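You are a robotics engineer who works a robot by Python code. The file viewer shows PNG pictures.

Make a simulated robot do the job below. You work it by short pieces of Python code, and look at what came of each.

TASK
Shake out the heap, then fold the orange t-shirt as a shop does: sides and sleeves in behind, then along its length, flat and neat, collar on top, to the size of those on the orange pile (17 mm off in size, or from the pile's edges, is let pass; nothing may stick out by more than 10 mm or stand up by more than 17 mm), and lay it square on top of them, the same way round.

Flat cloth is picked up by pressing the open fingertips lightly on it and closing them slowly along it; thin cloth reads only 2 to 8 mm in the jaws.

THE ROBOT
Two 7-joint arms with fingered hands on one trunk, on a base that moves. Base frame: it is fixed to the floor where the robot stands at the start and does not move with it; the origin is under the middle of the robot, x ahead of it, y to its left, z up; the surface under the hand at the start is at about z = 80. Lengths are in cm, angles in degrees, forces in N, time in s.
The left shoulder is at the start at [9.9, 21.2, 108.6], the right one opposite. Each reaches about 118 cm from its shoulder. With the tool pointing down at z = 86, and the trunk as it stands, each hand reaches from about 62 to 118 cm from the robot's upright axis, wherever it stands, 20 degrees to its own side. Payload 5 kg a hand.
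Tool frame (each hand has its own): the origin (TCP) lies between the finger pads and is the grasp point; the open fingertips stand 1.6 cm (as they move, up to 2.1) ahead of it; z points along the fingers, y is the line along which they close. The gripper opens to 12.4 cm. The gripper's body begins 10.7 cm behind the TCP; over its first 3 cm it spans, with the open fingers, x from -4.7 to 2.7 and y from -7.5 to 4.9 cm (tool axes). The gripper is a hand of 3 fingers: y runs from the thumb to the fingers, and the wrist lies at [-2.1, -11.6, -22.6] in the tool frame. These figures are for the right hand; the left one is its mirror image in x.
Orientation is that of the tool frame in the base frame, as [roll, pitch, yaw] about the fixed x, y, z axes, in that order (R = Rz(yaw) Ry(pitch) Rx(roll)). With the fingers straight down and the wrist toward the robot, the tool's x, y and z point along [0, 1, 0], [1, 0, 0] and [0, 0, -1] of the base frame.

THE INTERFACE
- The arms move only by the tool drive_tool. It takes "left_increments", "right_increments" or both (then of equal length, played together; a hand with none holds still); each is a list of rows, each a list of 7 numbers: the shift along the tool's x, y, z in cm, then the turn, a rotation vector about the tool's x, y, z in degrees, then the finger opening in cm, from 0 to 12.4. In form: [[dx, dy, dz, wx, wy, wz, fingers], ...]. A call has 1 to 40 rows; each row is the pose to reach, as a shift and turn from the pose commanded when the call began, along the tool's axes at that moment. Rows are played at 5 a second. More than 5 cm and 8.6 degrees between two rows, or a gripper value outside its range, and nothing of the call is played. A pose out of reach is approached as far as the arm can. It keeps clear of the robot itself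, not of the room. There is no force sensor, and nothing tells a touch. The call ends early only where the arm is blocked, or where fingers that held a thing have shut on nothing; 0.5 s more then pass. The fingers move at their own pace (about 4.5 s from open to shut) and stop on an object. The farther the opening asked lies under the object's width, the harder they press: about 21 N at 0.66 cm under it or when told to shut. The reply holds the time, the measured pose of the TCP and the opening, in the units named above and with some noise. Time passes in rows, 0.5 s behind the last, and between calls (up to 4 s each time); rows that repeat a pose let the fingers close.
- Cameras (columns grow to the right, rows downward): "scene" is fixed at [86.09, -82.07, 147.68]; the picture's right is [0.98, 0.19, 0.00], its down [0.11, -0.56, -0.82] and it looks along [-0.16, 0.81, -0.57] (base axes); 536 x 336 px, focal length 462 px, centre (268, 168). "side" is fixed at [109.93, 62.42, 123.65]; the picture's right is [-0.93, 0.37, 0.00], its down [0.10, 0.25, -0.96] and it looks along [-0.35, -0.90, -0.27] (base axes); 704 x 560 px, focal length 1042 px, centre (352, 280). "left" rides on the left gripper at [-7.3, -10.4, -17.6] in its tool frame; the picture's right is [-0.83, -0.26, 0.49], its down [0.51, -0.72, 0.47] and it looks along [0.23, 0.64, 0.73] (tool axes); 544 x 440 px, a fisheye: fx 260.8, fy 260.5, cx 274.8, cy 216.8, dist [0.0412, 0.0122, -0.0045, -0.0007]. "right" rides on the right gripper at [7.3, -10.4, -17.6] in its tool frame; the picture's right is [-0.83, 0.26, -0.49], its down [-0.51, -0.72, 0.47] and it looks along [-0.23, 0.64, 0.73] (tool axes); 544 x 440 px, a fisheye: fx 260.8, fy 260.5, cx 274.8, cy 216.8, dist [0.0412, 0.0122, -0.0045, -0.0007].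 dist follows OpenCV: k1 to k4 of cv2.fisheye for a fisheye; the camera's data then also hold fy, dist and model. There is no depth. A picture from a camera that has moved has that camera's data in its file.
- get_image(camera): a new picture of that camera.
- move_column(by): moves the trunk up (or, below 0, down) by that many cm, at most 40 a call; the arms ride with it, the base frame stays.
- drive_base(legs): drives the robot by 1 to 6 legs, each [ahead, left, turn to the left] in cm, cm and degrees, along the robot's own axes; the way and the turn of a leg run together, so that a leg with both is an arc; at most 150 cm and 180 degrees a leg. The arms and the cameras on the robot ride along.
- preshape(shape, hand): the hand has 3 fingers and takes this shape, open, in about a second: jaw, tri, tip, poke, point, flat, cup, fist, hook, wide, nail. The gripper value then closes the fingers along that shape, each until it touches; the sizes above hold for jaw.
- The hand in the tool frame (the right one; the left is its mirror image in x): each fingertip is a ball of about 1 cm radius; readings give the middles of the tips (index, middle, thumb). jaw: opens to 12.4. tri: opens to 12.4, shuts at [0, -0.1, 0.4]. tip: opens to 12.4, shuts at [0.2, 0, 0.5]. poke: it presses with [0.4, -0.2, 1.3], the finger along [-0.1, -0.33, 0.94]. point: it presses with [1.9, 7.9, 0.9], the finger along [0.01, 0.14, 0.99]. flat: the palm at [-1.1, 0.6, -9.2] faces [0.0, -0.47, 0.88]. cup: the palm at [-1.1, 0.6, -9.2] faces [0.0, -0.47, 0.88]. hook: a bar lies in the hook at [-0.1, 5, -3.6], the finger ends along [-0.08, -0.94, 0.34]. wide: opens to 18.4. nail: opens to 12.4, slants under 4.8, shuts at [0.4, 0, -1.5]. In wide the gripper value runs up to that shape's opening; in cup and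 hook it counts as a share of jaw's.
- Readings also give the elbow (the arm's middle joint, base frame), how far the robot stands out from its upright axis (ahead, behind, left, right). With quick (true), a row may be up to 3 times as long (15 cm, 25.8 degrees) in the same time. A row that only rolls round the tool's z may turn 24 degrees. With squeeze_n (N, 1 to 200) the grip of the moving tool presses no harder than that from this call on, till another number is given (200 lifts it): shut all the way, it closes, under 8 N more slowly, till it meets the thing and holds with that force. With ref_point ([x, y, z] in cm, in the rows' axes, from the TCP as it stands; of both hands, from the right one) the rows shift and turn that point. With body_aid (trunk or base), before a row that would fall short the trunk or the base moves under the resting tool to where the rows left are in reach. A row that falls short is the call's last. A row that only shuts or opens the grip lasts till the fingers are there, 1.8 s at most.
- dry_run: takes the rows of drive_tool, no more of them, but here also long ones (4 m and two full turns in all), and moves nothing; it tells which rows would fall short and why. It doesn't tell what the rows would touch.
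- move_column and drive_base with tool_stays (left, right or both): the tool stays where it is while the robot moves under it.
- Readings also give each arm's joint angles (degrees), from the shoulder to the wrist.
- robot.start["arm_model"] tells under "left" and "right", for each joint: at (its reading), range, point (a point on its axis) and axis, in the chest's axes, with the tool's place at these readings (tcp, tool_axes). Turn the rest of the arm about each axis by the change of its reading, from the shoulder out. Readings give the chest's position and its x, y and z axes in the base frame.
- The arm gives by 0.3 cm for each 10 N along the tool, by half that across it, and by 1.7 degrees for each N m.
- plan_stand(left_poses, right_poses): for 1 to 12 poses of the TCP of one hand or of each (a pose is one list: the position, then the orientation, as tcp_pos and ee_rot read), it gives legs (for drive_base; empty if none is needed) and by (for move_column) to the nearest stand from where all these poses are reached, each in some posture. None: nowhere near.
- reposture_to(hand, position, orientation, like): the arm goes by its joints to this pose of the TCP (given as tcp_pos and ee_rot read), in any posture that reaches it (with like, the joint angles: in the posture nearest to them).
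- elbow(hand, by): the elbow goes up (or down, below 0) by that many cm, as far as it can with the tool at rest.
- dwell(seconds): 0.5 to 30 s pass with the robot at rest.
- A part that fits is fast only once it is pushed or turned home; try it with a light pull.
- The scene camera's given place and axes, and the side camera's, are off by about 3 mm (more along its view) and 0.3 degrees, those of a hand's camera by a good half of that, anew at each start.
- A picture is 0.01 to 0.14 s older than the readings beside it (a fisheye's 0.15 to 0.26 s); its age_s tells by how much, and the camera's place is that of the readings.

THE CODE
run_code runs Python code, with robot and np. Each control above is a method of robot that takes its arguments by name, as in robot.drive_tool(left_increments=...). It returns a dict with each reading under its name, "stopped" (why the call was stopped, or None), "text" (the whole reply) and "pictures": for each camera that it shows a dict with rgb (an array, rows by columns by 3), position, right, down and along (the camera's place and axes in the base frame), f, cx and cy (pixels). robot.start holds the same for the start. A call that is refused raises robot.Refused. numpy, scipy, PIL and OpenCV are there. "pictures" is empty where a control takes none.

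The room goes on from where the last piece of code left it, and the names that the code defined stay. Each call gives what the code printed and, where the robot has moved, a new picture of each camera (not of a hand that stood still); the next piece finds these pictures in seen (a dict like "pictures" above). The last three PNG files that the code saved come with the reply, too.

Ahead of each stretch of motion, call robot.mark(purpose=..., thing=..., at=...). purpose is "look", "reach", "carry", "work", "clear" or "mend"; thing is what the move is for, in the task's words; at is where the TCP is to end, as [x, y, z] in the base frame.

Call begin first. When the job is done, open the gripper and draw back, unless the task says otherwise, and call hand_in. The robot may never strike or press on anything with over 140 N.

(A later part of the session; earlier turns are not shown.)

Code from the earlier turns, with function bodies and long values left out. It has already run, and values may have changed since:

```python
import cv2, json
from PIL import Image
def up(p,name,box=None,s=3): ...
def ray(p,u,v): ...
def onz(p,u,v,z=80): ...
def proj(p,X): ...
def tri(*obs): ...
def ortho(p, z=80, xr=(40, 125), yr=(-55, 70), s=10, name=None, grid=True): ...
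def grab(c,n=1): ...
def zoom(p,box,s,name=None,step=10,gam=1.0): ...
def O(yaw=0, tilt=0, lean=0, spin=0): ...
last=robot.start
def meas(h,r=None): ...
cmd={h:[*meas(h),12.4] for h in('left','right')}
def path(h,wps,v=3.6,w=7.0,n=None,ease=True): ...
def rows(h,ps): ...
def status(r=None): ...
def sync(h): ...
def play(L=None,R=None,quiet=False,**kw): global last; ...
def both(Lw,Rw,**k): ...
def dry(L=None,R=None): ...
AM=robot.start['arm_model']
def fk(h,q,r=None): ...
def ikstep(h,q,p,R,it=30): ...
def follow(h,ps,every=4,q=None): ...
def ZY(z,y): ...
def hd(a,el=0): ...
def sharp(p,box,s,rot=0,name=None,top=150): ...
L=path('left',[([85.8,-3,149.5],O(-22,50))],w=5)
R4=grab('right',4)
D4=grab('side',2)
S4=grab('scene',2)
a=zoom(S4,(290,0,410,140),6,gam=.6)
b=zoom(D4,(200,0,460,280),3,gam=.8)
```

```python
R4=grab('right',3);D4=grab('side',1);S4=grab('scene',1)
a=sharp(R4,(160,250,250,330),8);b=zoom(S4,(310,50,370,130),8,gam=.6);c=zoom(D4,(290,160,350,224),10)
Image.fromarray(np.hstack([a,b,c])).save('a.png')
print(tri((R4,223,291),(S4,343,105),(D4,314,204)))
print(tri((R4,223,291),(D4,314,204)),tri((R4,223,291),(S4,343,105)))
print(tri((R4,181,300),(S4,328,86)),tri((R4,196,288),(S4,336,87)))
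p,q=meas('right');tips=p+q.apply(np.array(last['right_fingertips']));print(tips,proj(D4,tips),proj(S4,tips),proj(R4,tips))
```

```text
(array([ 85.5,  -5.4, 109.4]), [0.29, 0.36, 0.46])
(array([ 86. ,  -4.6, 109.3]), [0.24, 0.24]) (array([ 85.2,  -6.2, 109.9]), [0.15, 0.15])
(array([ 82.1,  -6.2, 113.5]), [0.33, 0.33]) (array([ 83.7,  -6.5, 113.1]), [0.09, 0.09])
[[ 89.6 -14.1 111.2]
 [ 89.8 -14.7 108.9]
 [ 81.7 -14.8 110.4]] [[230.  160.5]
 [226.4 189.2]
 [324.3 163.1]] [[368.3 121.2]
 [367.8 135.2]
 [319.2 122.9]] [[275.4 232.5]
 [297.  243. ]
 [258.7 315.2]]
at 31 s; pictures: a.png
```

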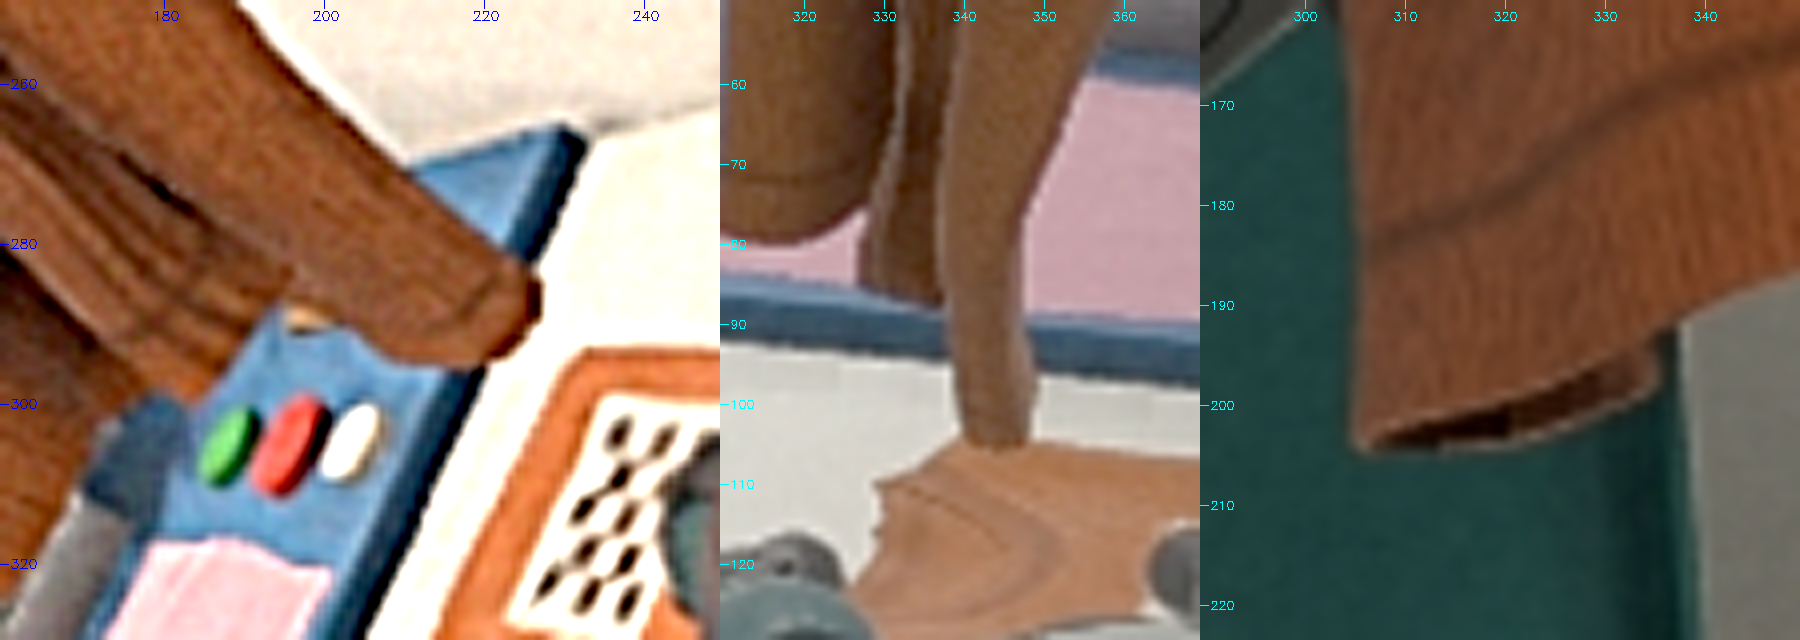

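```python
robot.mark(purpose='reach',thing='hem corner of the hanging orange t-shirt',at=[85.8,-5.2,111.6])
Rg=ZY(hd(95,-10),hd(5))
Rr=path('right',[([86,-9,111.2],Rg,5),([85.9,-5.2,111.6],Rg,4.5)],v=2.2)
p,q,g=Rr[-1]
Rr+=[(p,q,x) for x in (3.5,2.5,1.5,.5,0,0,0)]
r=dry(R=Rr)
if 'every row is in reach' in r:
    play(R=Rr);print(last['right_fingertips'])
    R5=grab('right',4);sharp(R5,(140,170,370,370),5,name='a.png')
```

```text
every row is in reach
right fingertips at the last pose, as now bent (base frame): [[89.7, -4.2, 112.3], [89.9, -4.6, 110.0], [81.8, -5.2, 111.5]]
TEXT ["right joints allow a turn about the tool's z of: [110.0, -20.0]"]
left [ 85.8  -3.1 149.5] [129.9, -0.1, 68.0] gap 0.65 err [-0.  -0.1 -0. ] 0.1 J [147.6, 26.0, -60.0, 86.0, 50.6, -62.7, 42.9] elb [50.62, 39.3, 126.4]
right [ 85.9  -5.2 111.6] [179.4, -80.0, 95.4] gap 0.36 err [-0. -0. -0.] 0.2 J [-48.0, 127.9, 87.8, 96.1, 147.4, -16.6, 29.6] elb [41.99, -56.7, 111.6]
t 36.4 stopped None
[[0.83, 1.03, 0.39], [-1.58, 0.84, 0.33], [-0.03, -0.89, 0.25]]
at 37 s; pictures: scene, right, side, a.png
```

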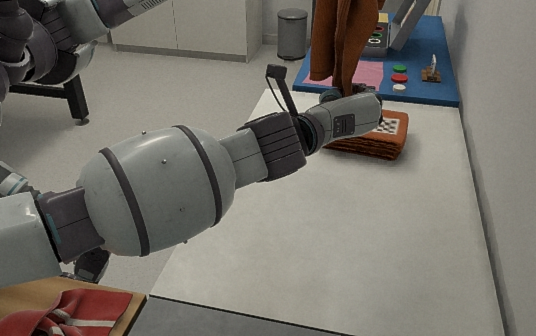

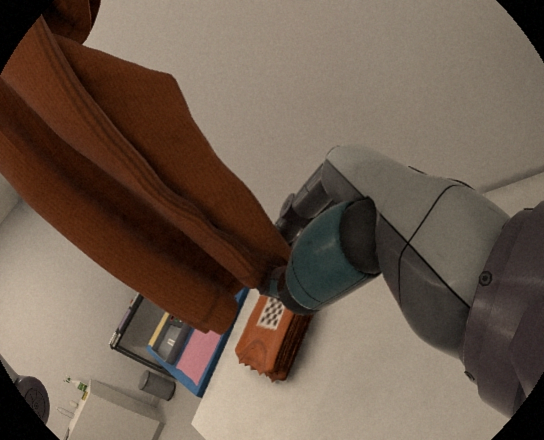

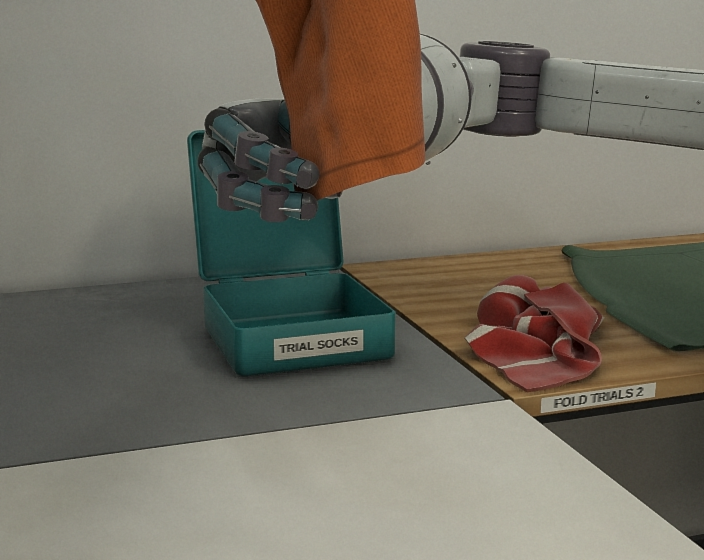

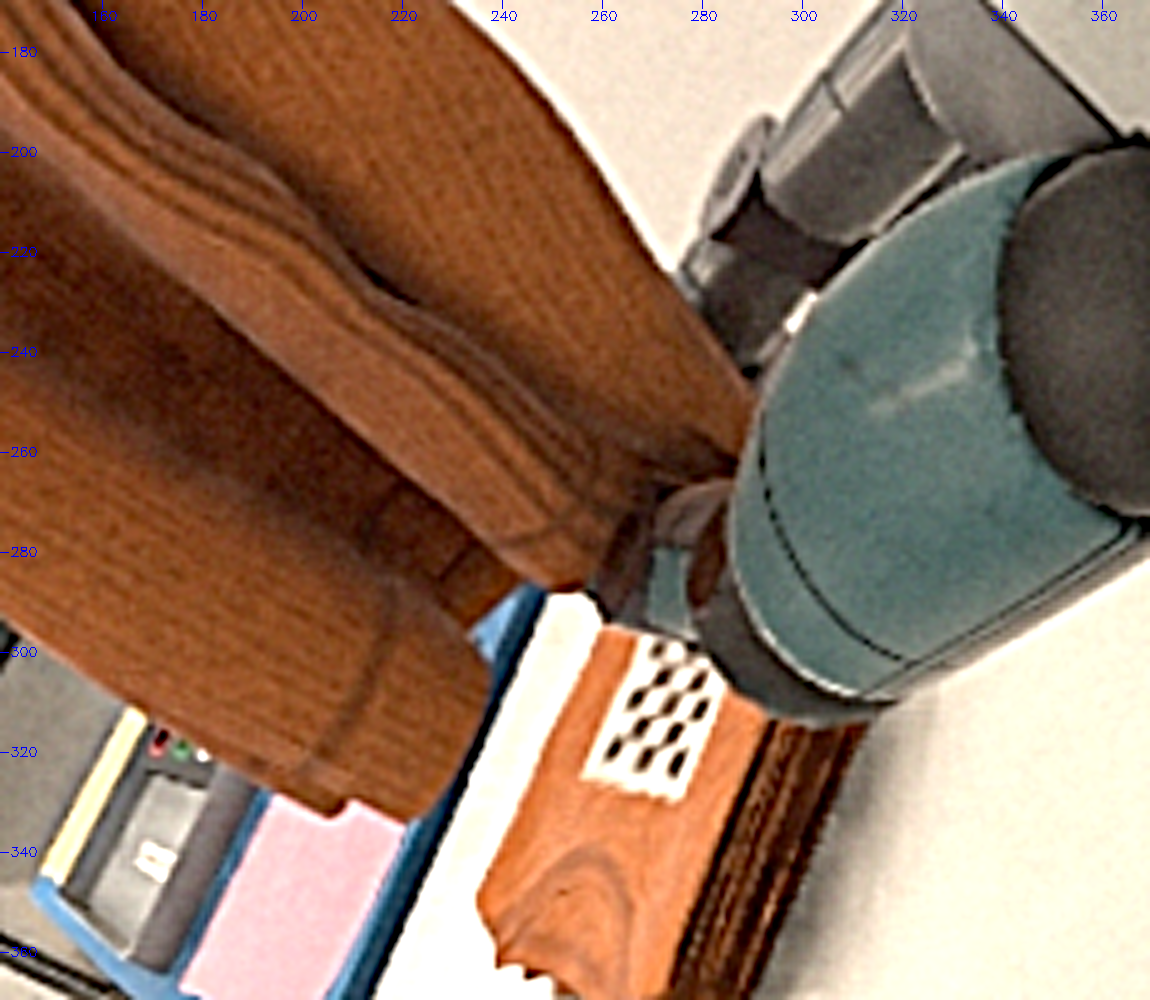

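```python
Rup=ZY(hd(90,-30),[0,0,-1])
Lg=ZY(hd(-90,-30),hd(0))
Lw=[([85,10,143],O(-22,35,-20)),([83,20,128],O(-10,15,-45)),([82,17,113],Lg)]
Rw=[([83.5,-8,117],ZY(hd(93,-17),hd(3,-30))),([80.5,-11,128],ZY(hd(91,-25),hd(1,-62))),([79,-9,138],Rup)]
L,Rr=both(Lw,Rw,v=3.2,w=6)
print(len(L),[round(np.linalg.norm(a[0]-b[0]),1) for a,b in zip(L,Rr)])
follow('left',L,5);follow('right',Rr,5);r=dry(L,Rr)
```

```text
20 [np.float64(37.7), np.float64(37.0), np.float64(35.9), np.float64(34.7), np.float64(33.5), np.float64(32.5), np.float64(31.5), np.float64(30.7), np.float64(30.2), np.float64(30.1), np.float64(30.4), np.float64(30.8), np.float64(31.1), np.float64(31.3), np.float64(31.8), np.float64(32.7), np.float64(33.8), np.float64(35.0), np.float64(35.9), np.float64(36.2)]
0 [ 85.8  -2.4 149.3] [147.  27. -60.  86.  52. -63.  42.] 0.0 elb [ 50.5  39.8 126.2] wr [ 63.8   9.  155.2]
5 [ 85.1   8.9 143.9] [141.  36. -52.  83.  80. -64.  28.] 0.0 elb [ 48.3  47.2 120.7] wr [ 68.3  25.3 153.6]
10 [ 83.6  18.4 133.4] [130.  47. -47.  86.  94. -67.  34.] 0.0 elb [ 44.4  54.3 113. ] wr [ 70.5  37.2 144.4]
15 [ 82.4  19.5 120.7] [116.  55. -47.  95.  98. -59.  49.] 0.0 elb [ 39.7  58.6 105.6] wr [ 70.9  39.7 130.9]
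19 [ 82.  17. 113.] [109.  57. -49. 101.  96. -52.  60.] 0.0 elb [ 37.8  59.7 102.2] wr [ 70.4  37.6 122.4]
0 [ 85.8  -5.3 111.7] [-46. 128.  86.  96. 147. -17.  31.] 0.0 elb [ 41.9 -56.8 112.4] wr [ 76.2 -28.7 113.8]
5 [ 83.9  -7.6 115.9] [-16. 131.  57.  97. 144. -26.  65.] 0.0 elb [ 37.9 -55.2 127.6] wr [ 73.6 -29.1 124.8]
10 [ 81.3 -10.5 124.3] [  1. 139.  46.  90. 149. -50.  88.] 0.0 elb [ 34.  -50.4 138. ] wr [ 72.6 -28.7 139.8]
15 [ 79.6 -10.5 133.4] [  0. 147.  54.  72. 150. -82. 110.] 1.0 elb [ 36.1 -44.8 141.1] wr [ 74.6 -26.6 153.2]
19 [ 79.  -9. 138.] [ -13.  147.   82.   58.  135. -104.  131.] 5.7 elb [ 42.  -44.2 135.7] wr [ 76.5 -28.8 159. ]
right hand would fall short: row 18, 19, 20 (row 18: joint 2 at its end (1 is at the shoulder); short by 0.9 cm and 3.0 degrees; another posture of the arm reaches the last pose; with body_aid the robot looks for a place from which the rows are in reach)
left fingertips at the last pose, as now bent (base frame): [[83.3, 16.2, 113.4], [83.0, 17.5, 111.5], [81.2, 16.9, 113.0]]
right fingertips at the last pose, as now bent (base frame): [[79.9, -9.1, 136.9], [77.5, -9.2, 137.1], [79.1, -8.4, 138.7]]
at 41 s; pictures: scene, side
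```

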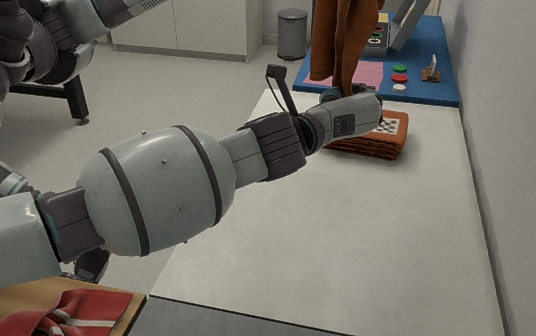

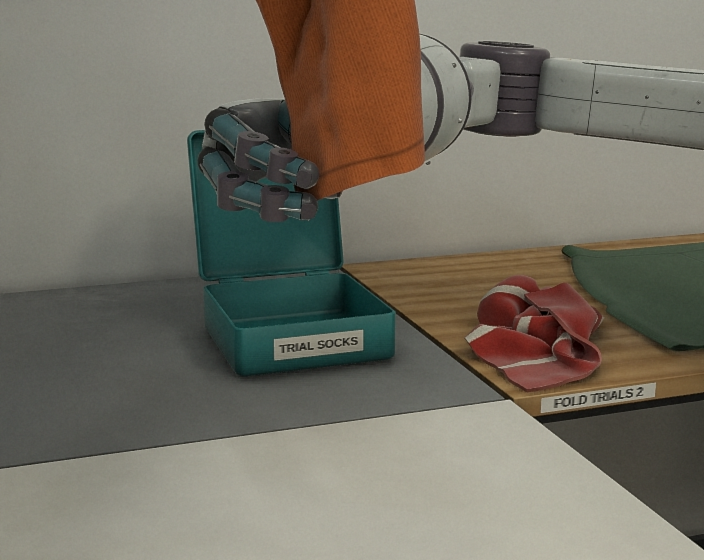

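```python
Rup=ZY(hd(68,-15),[0,0,-1])
Lg=ZY(hd(-85,-25),hd(5))
Lw=[([85,7,143],O(-22,35,-20)),([83,14,128],O(-10,15,-45)),([81,10,113],Lg)]
Rw=[([83.5,-10,117],ZY(hd(88,-12),hd(-2,-30))),([80.5,-16,127],ZY(hd(78,-14),hd(-12,-62))),([78,-17,136],Rup)]
L,Rr=both(Lw,Rw,v=3.2,w=6)
print(len(L),np.array([np.linalg.norm(a[0]-b[0]) for a,b in zip(L,Rr)]))
follow('left',L,6);follow('right',Rr,4);r=dry(L,Rr)
```

```text
21 [37.7 37.  35.8 34.5 33.2 32.  30.9 30.  29.3 29.  29.1 29.5 29.9 30.2
 30.6 31.3 32.2 33.3 34.5 35.3 35.6]
0 [ 85.8  -2.6 149.3] [147.  26. -60.  86.  52. -63.  42.] 0.0 elb [ 50.5  39.7 126.2] wr [ 63.8   8.9 155.2]
6 [ 84.9   7.5 142.4] [139.  35. -51.  83.  81. -65.  30.] 0.0 elb [ 48.9  46.7 120. ] wr [ 69.1  24.6 152.7]
12 [ 83.1  14.  128.9] [125.  46. -48.  90.  93. -65.  43.] 0.0 elb [ 45.   53.8 110.5] wr [ 71.2  33.6 139.9]
18 [ 81.3  11.1 114.9] [110.  54. -50. 107.  84. -49.  75.] 0.0 elb [ 39.7  58.2 102.1] wr [ 68.1  31.3 122.9]
20 [ 81.  10. 113.] [108.  54. -50. 109.  81. -46.  80.] 0.0 elb [ 39.4  58.3 101. ] wr [ 67.6  30.2 120.6]
0 [ 85.8  -5.4 111.7] [-47. 128.  86.  96. 147. -17.  31.] 0.0 elb [ 41.8 -56.8 112.3] wr [ 76.1 -28.8 113.7]
4 [ 84.4  -8.2 114.7] [-21. 128.  61. 100. 145. -18.  59.] 0.0 elb [ 37.8 -57.  124.1] wr [ 72.9 -30.1 120.7]
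8 [ 82.7 -11.9 119.5] [ -3. 132.  44.  99. 148. -29.  83.] 0.0 elb [ 33.  -55.2 133.2] wr [ 70.5 -31.8 129.6]
12 [ 80.8 -15.7 125.9] [  9. 136.  37.  94. 154. -46. 101.] 0.0 elb [ 29.2 -52.7 139.1] wr [ 69.2 -33.7 139.7]
16 [ 79.1 -16.8 131.9] [ 14. 142.  34.  87. 162. -61. 118.] 0.0 elb [ 27.6 -49.3 143.1] wr [ 68.8 -33.7 147.9]
20 [ 78. -17. 136.] [ 13. 143.  38.  80. 164. -72. 133.] 0.0 elb [ 28.2 -48.1 143.8] wr [ 69.  -33.6 153. ]
every row is in reach
left fingertips at the last pose, as now bent (base frame): [[82.3, 9.3, 113.4], [81.9, 10.5, 111.4], [80.2, 9.8, 113.0]]
right fingertips at the last pose, as now bent (base frame): [[78.9, -17.2, 134.9], [76.6, -16.4, 135.1], [78.3, -16.6, 136.8]]
at 45 s; pictures: scene, side
```

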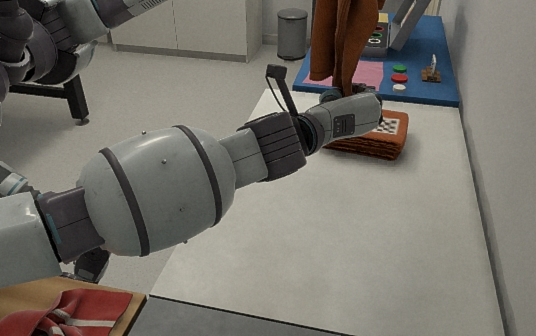

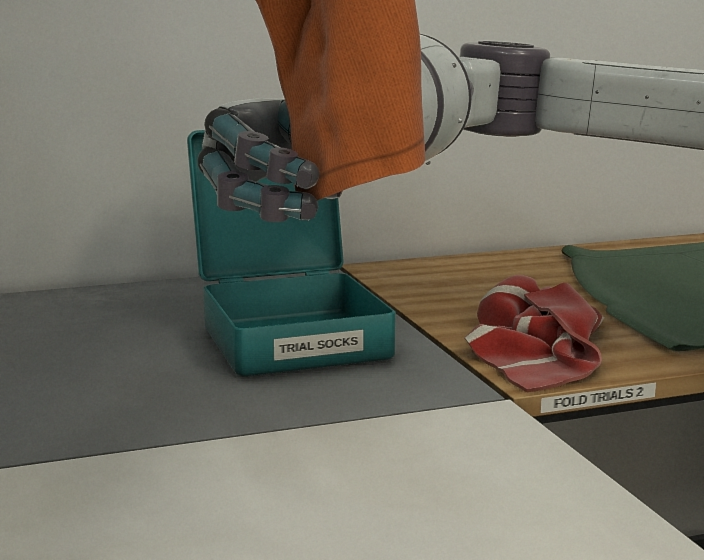

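```python
Lw=[([88,7,143],O(-22,35,-20)),([88,13,128],O(-10,15,-45)),([84,9,114],Lg)]
L,Rr=both(Lw,Rw,v=3.2,w=6)
print(np.array([np.linalg.norm(a[0]-b[0]) for a,b in zip(L,Rr)]))
robot.mark(purpose='work',thing='raise the t-shirt by its hem corner',at=[78,-17,136])
play(L,Rr)
```

```text
[37.7 37.  35.9 34.7 33.5 32.4 31.3 30.3 29.4 29.  29.  29.3 29.7 30.
 30.5 31.  31.8 32.7 33.7 34.3 34.6]
TEXT ["left joints allow a turn about the tool's z of: [210.0, -130.0]", "right joints allow a turn about the tool's z of: [40.0, -360.0]"]
left [ 84.   9. 114.] [180.0, 65.0, 94.6] gap 0.61 err [-0. -0.  0.] 0.4 J [109.8, 50.4, -51.1, 103.4, 81.8, -47.3, 77.5] elb [41.9, 56.19, 101.49]
right [ 77.9 -17.  136.1] [-105.1, 0.1, -22.0] gap 0.3 err [-0.1 -0.   0.1] 0.1 J [0.4, 135.1, 61.9, 80.3, 145.8, -77.6, 145.1] elb [32.41, -52.69, 136.91]
t 50.0 stopped None
at 50 s; pictures: scene, right, left, side
```

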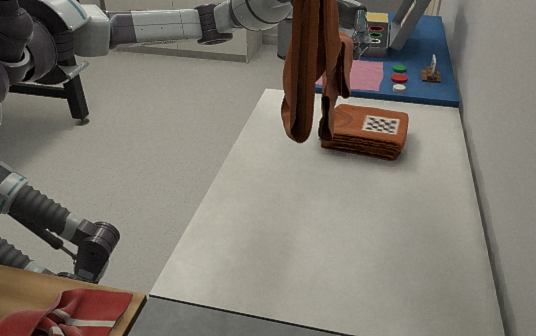

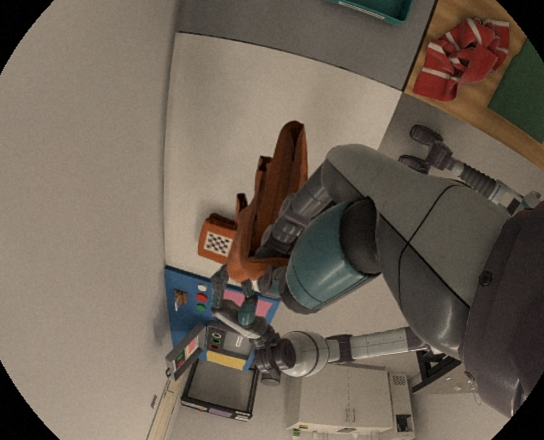

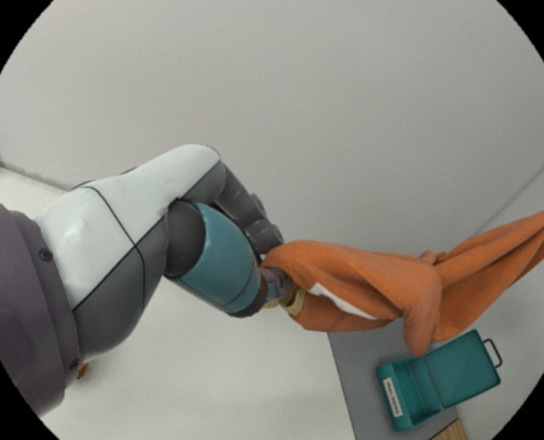

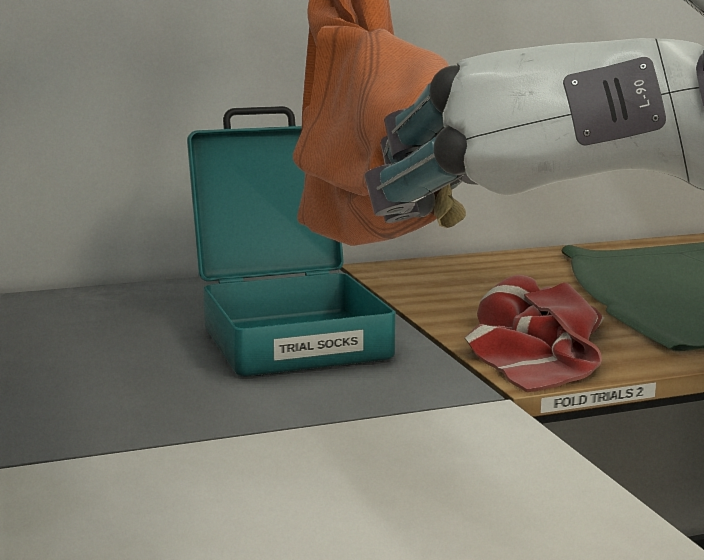

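```python
robot.mark(purpose='clear',thing='let go of the collar of the t-shirt',at=[81,11,114])
p,q,g=cmd['left']
L=[(p,q,x) for x in (2,4,6)]
cmd['left'][2]=6
L+=path('left',[([81,11,114],q,7)],n=5)
play(L=L)
last=robot.dwell(seconds=1.0)
S5=grab('scene',3);D5=grab('side',3);L5=grab('left',4)
a=zoom(S5,(260,0,400,230),4,gam=.6);b=zoom(D5,(250,0,520,460),2,gam=.8,step=20)
Image.fromarray(np.hstack([a,b])).save('b.png')
sharp(L5,(250,150,544,440),4,name='a.png',top=200)
```

```text
TEXT ["left joints allow a turn about the tool's z of: [210.0, -130.0]"]
left [ 81.   10.9 114. ] [180.0, 65.0, 95.2] gap 6.86 err [-0.  -0.1 -0. ] 0.2 J [108.1, 54.6, -49.6, 108.1, 82.2, -47.2, 79.3] elb [39.1, 58.6, 101.49]
right [ 78. -17. 136.] [-105.0, 0.1, -22.0] gap 0.3 err [-0.  0.  0.] 0.1 J [0.4, 135.1, 61.9, 80.3, 145.8, -77.6, 145.0] elb [32.41, -52.69, 136.91]
t 53.9 stopped None
at 56 s; pictures: scene, left, side, b.png, a.png
```

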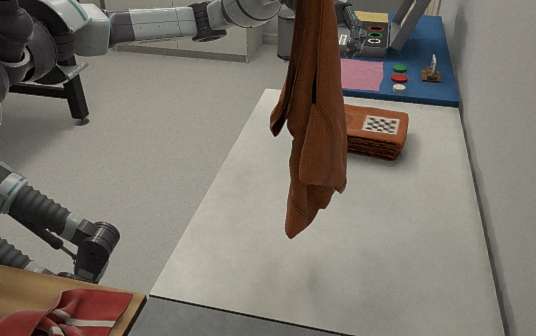

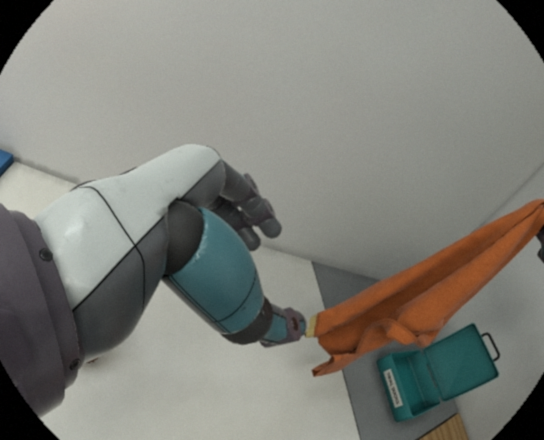

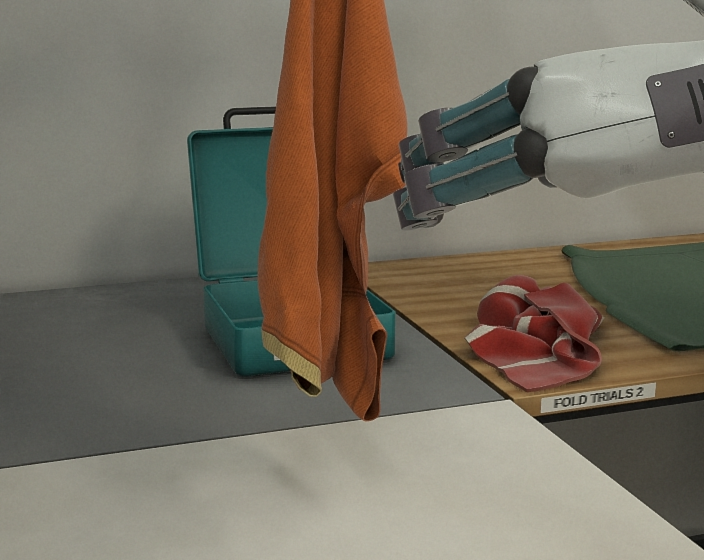

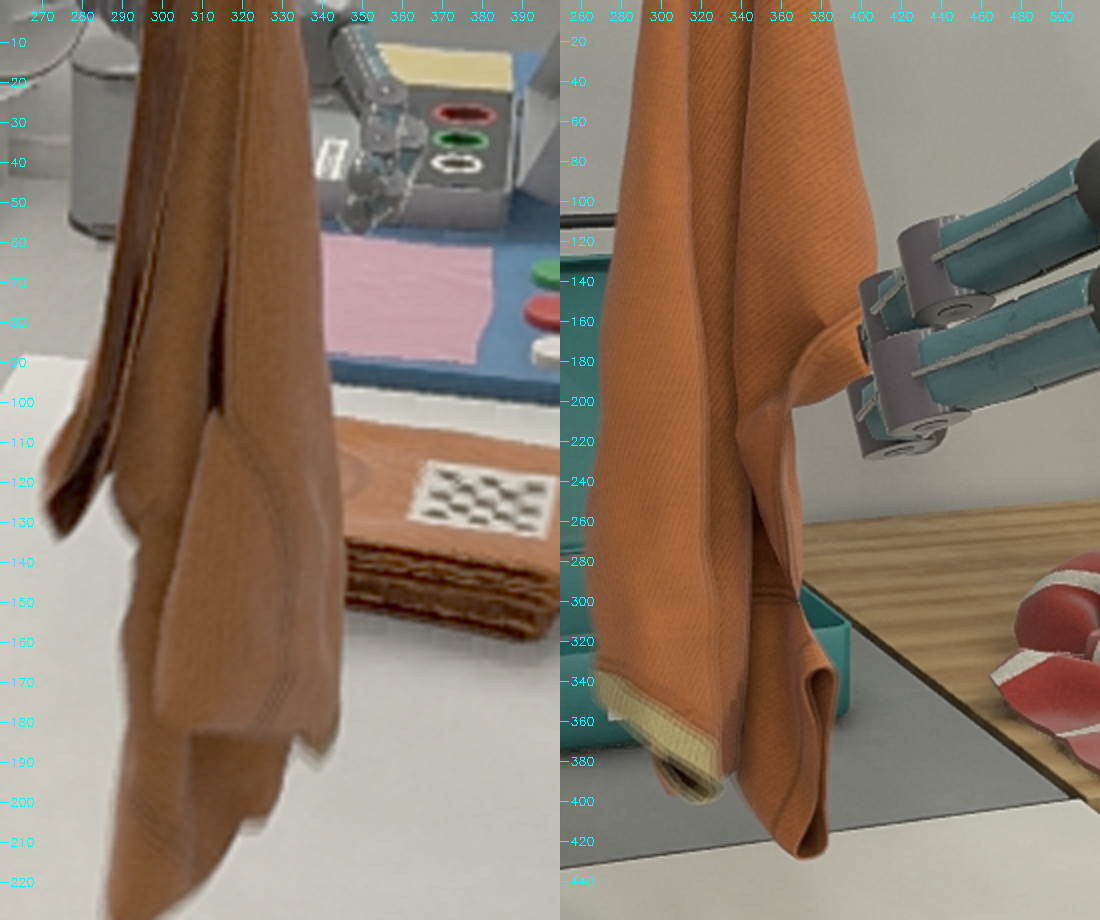

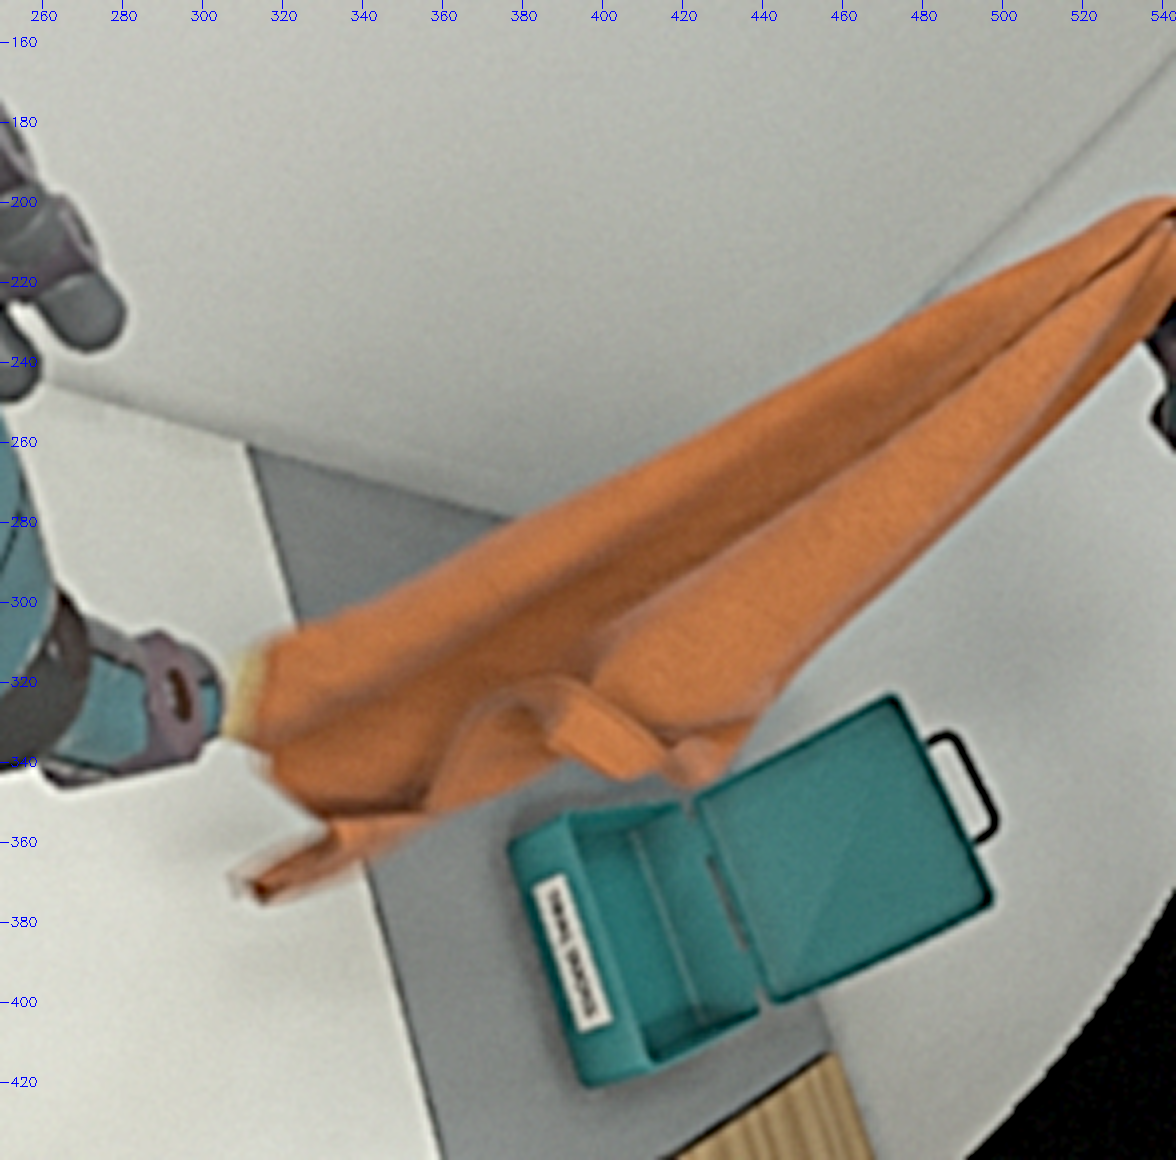

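```python
S5=grab('scene',5);D5=grab('side',4);L5=grab('left',8);R5=grab('right',6)
a=zoom(S5,(260,40,360,170),7,gam=.6);b=zoom(D5,(300,100,440,328),4,gam=.8,step=20)
Image.fromarray(np.hstack([a,b[:910]])).save('b.png')
sharp(L5,(330,270,470,380),9,name='a.png',top=220)
sharp(R5,(190,90,340,320),5,name='c.png',top=150)
```

```text
at 59 s; pictures: b.png, a.png, c.png
```

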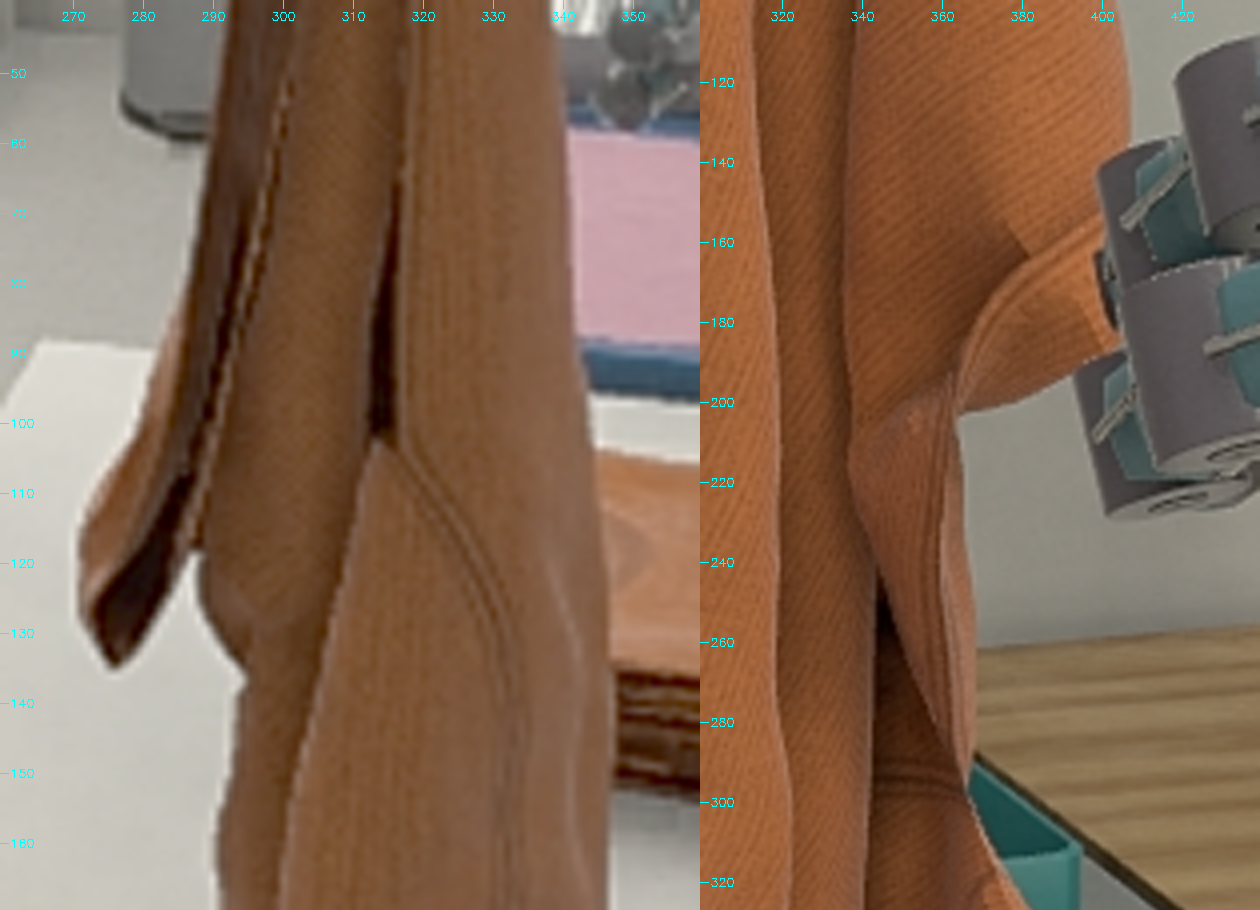

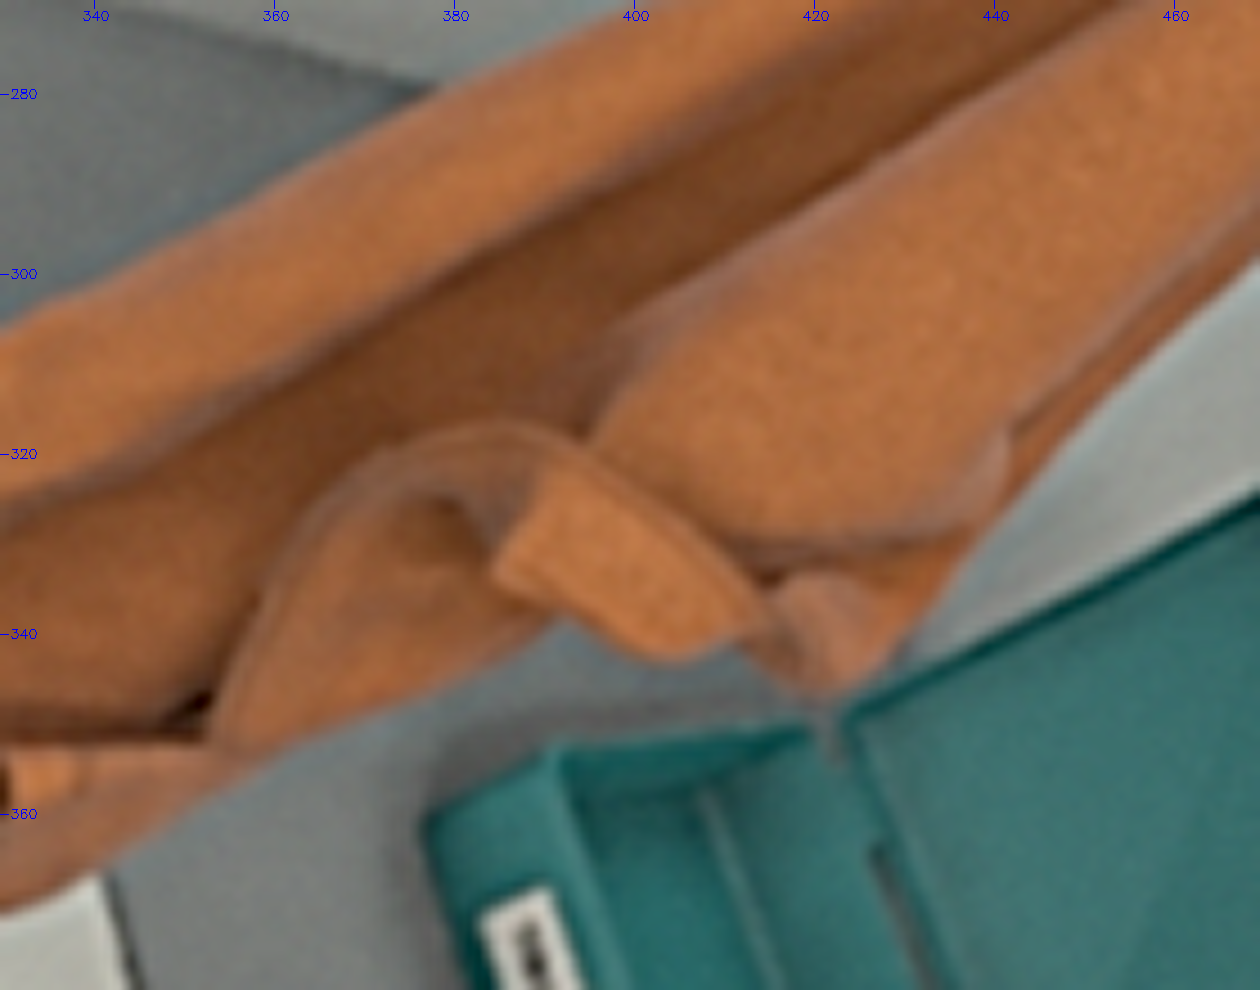

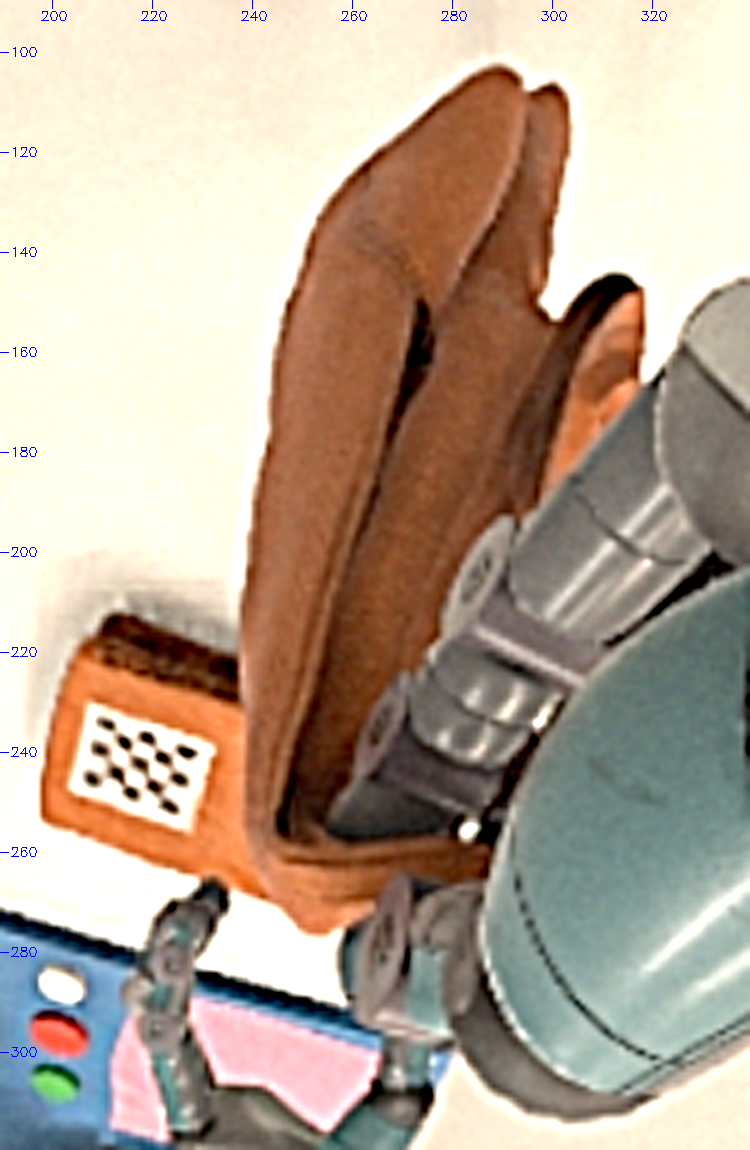

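```python
for s in [(276,134),(272,124),(271,115),(286,118)]:
    for l in [(421,346),(420,334),(411,340),(403,342),(385,333),(441,318)]:
        X,e=tri((S5,*s),(L5,*l))
        if e[0]<.5: print(s,l,X,e,'R',proj(R5,X),'D',proj(D5,X))
for r_ in [(317,148),(312,145),(317,165),(300,153)]:
    for s in [(276,134),(272,124),(271,115),(286,118)]:
        X,e=tri((S5,*s),(R5,*r_))
        if e[0]<.5: print(s,r_,X,e,'L',proj(L5,X),'D',proj(D5,X))
for d,l in [((363,198),(380,318)),((400,157),(408,330)),((365,295),(352,350))]: print(tri((D5,d[0],d[1]-10),(L5,*l)))
```

```text
(276, 134) (421, 346) [ 74.7 -18.3 109.6] [0.41, 0.41] R [316.  150.2] D [387.7 161.9]
(276, 134) (420, 334) [ 75.7 -19.  110.1] [0.47, 0.47] R [311.1 145.8] D [373.6 155.8]
(276, 134) (411, 340) [ 75.4 -17.3 109. ] [0.42, 0.42] R [310.5 153.7] D [385.5 171.1]
(272, 124) (421, 346) [ 74.1 -16.6 110.4] [0.02, 0.02] R [316.7 162.2] D [402.5 154.8]
(271, 115) (421, 346) [ 73.8 -15.  111.2] [0.12, 0.12] R [316.1 173.3] D [414.6 148.3]
(286, 118) (420, 334) [ 76.  -15.9 111.3] [0.32, 0.32] R [304.5 165.4] D [385.  145.8]
(286, 118) (411, 340) [ 75.7 -14.2 110.4] [0.39, 0.39] R [304.  172.5] D [396.9 160.1]
(286, 118) (403, 342) [ 75.7 -13.  109.7] [0.24, 0.24] R [302.5 177.1] D [403.6 170.7]
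(286, 118) (441, 318) [ 77.  -20.5 113.9] [0.05, 0.05] R [305.4 143.3] D [353.6 109.4]
(276, 134) (317, 148) [ 74.9 -18.8 109.9] [0.26, 0.26] L [422.  341.4] D [382.9 157.6]
(272, 124) (317, 148) [ 74.8 -19.7 112.1] [0.12, 0.12] L [435.8 335.2] D [380.7 130.1]
(271, 115) (317, 148) [ 74.9 -20.3 114.1] [0.25, 0.25] L [447.2 328.4] D [376.7 106.3]
(276, 134) (312, 145) [ 75.5 -19.3 110.2] [0.17, 0.17] L [423.2 337.6] D [375.4 154.1]
(276, 134) (317, 165) [ 74.  -14.9 107.6] [0.48, 0.48] L [400.9 355.3] D [411.4 191.9]
(272, 124) (317, 165) [ 74. -16. 110.] [0.06, 0.06] L [417.6 348.3] D [407.4 160.2]
(271, 115) (317, 165) [ 74.1 -16.9 112.2] [0.08, 0.08] L [431.6 340.4] D [401.5 132.7]
(286, 118) (300, 153) [ 77.  -18.4 112.8] [0.3, 0.3] L [430.4 321.3] D [362.3 125.3]
(array([ 79.9, -11.1, 108.9]), [0.06, 0.06])
(array([ 76.4, -12. , 111.8]), [0.06, 0.06])
(array([ 78.4, -13.9, 100.1]), [0.2, 0.2])
at 59 s; pictures: none, as the robot has not moved
```

```python
def iks(h,p,R,n=30,seed=0):
    rg=np.array(AM[h]['range']);rs=np.random.RandomState(seed);out=[]
    for _ in range(n):
        q,e=ikstep(h,rg[:,0]+rs.rand(7)*(rg[:,1]-rg[:,0]),np.array(p,float),R,it=80)
        if e<.1:
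            m=np.min(np.minimum(q-rg[:,0],rg[:,1]-q));out.append((m,q,fk(h,q)[2][3]))
    out.sort(key=lambda a:-a[0]);return out
for pos,H,E in (([84,-5,138],-20,-15),([84,-8,138],-10,0)):
    print(pos,H,E)
    for m,q,e in iks('right',pos,ZY(hd(H,E),[0,0,-1]),n=40)[:10]: print(round(m),q.round(),e)
```

```text
[84, -5, 138] -20 -15
7 [163.  17. -87.  74. -97. 104.  72.] [ 47.1 -31.7 136.9]
0 [ 152.   15.  -69.   74.   68. -115. -111.] [ 51.6 -30.1 130.5]
0 [ 152.   15.  -69.   74.   68. -115. -111.] [ 51.6 -30.1 130.5]
0 [ 152.   15.  -69.   74.   68. -115. -111.] [ 51.6 -30.1 130.5]
0 [ 152.   15.  -68.   74. -113.  115.   69.] [ 51.7 -30.1 130.5]
[84, -8, 138] -10 0
0 [ 138.   19.  -52.   92.   45. -115. -123.] [ 54.7 -34.1 120. ]
0 [ 138.   19.  -52.   92.   45. -115. -123.] [ 54.7 -34.1 120. ]
0 [ 138.   19.  -52.   92.   45. -115. -123.] [ 54.7 -34.1 120. ]
0 [ 138.   19.  -51.   92. -136.  115.   57.] [ 54.7 -34.  119.9]
at 59 s; pictures: none, as the robot has not moved
```

```python
for pos,H,E in (([80,-17,137],-10,10),([80,-19,137],-15,15),([80,-15,137],0,10)):
    Rr=path('right',[(pos,ZY(hd(H,E),[0,0,-1]))],w=6)
    print(pos,H,E);follow('right',Rr,8);r=dry(R=Rr)
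for H in (-10,-25):
    Lg=ZY(hd(H,-10),hd(H+90))
    L=path('left',[([70,0,114],ZY(hd(-50,-20),hd(40))),(np.array([77,-14,111])-9*hd(H),Lg),([77,-14,111],Lg)])
    print(H);follow('left',L,8);r=dry(L=L)
```

```text
[80, -17, 137] -10 10
0 [ 78. -17. 136.] [  1. 135.  62.  81. 145. -77. 146.] 0.0 elb [ 32.1 -52.9 136.9] wr [ 68.6 -33.5 152.9]
8 [ 79.1 -17.  136.5] [ 32. 147.  19. 104. 153. -29. 172.] 5.3 elb [ 16.4 -46.2 149. ] wr [ 57.6 -30.1 147.3]
16 [ 80. -17. 137.] [ 34. 147.   1. 122. 164.  17. 172.] 22.4 elb [ 14.8 -47.2 148.6] wr [ 53.7 -35.5 130.9]
right hand would fall short: row 9, 10, 11, 12, 13, 14, 15, 16, 17 (row 9: joint 2, 7 at its end (1 is at the shoulder); short by 0.3 cm and 7.0 degrees; another posture of the arm reaches the last pose; with body_aid the robot looks for a place from which the rows are in reach)
right fingertips at the last pose, as now bent (base frame): [[80.4, -18.0, 136.2], [80.8, -15.6, 136.2], [80.1, -16.9, 137.9]]
[80, -19, 137] -15 15
0 [ 78. -17. 136.] [  1. 135.  62.  81. 145. -77. 146.] 0.0 elb [ 32.1 -52.9 136.9] wr [ 68.6 -33.5 152.9]
8 [ 79.  -18.  136.5] [ 32. 147.  18. 105. 152. -27. 172.] 4.6 elb [ 16.  -46.3 149. ] wr [ 57.3 -30.3 146.7]
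16 [ 80. -19. 137.] [ 34. 147.   1. 124. 164.  25. 172.] 22.0 elb [ 14.9 -47.2 148.6] wr [ 52.9 -34.8 129.4]
17 [ 80. -19. 137.] [ 34. 147.   1. 124. 164.  26. 172.] 22.2 elb [ 14.9 -47.2 148.6] wr [ 52.8 -34.7 129.3]
right hand would fall short: row 9, 10, 11, 12, 13, 14, 15, 16, 17, 18 (row 9: joint 2, 7 at its end (1 is at the shoulder); short by 0.2 cm and 6.0 degrees; another posture of the arm reaches the last pose; with body_aid the robot looks for a place from which the rows are in reach)
right fingertips at the last pose, as now bent (base frame): [[80.4, -20.0, 136.2], [81.0, -17.7, 136.2], [80.0, -18.9, 137.9]]
[80, -15, 137] 0 10
0 [ 78. -17. 136.] [  1. 135.  62.  81. 145. -76. 146.] 0.0 elb [ 32.1 -52.9 136.9] wr [ 68.6 -33.5 152.9]
8 [ 79.2 -15.8 136.6] [ 32. 147.  18. 106. 156. -25. 172.] 6.5 elb [ 16.3 -46.3 149. ] wr [ 57.4 -30.1 146.4]
14 [ 80. -15. 137.] [ 35. 147.   4. 119. 164.  10. 172.] 19.8 elb [ 14.4 -47.  148.7] wr [ 54.4 -34.9 134. ]
right hand would fall short: row 8, 9, 10, 11, 12, 13, 14, 15 (row 8: joint 2, 7 at its end (1 is at the shoulder); short by 0.2 cm and 3.0 degrees; another posture of the arm reaches the last pose; with body_aid the robot looks for a place from which the rows are in reach)
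right fingertips at the last pose, as now bent (base frame): [[80.6, -15.9, 136.2], [80.6, -13.5, 136.2], [80.1, -14.9, 137.9]]
-10
0 [ 80.4  10.6 114. ] [108.  55. -50. 110.  80. -47.  83.] 0.0 elb [ 38.9  58.8 101.5] wr [ 66.6  30.5 121.5]
8 [ 69.   -5.1 113.1] [ 115.   25.  -66.  135.   11. -114.  152.] 0.0 elb [ 54.1  38.5 101.4] wr [ 44.1  -1.7 117.3]
16 [ 77. -14. 111.] [ 126.    5.  -85.  108.    7. -115.  172.] 10.5 elb [ 57.9  22.2 108.8] wr [ 51.9 -21.6 112.8]
every row is in reach
left fingertips at the last pose, as now bent (base frame): [[78.4, -9.7, 111.8], [77.9, -9.7, 109.3], [76.6, -18.6, 110.9]]
-25
0 [ 80.4  10.7 114. ] [108.  55. -50. 110.  80. -47.  82.] 0.0 elb [ 38.8  58.8 101.5] wr [ 66.6  30.6 121.5]
8 [ 69.1  -5.6 112.4] [ 114.   26.  -67.  135.    9. -112.  153.] 0.0 elb [ 53.7  38.8 100.2] wr [ 44.3  -1.5 116. ]
14 [ 77. -14. 111.] [  99.    5.  -60.  115.  -21. -111.  140.] 0.0 elb [53.5 22.1 88.5] wr [ 51.6 -14.9 112.8]
every row is in reach
left fingertips at the last pose, as now bent (base frame): [[79.5, -10.2, 111.8], [79.0, -10.1, 109.3], [75.4, -18.4, 110.9]]
at 59 s; pictures: scene, side
```

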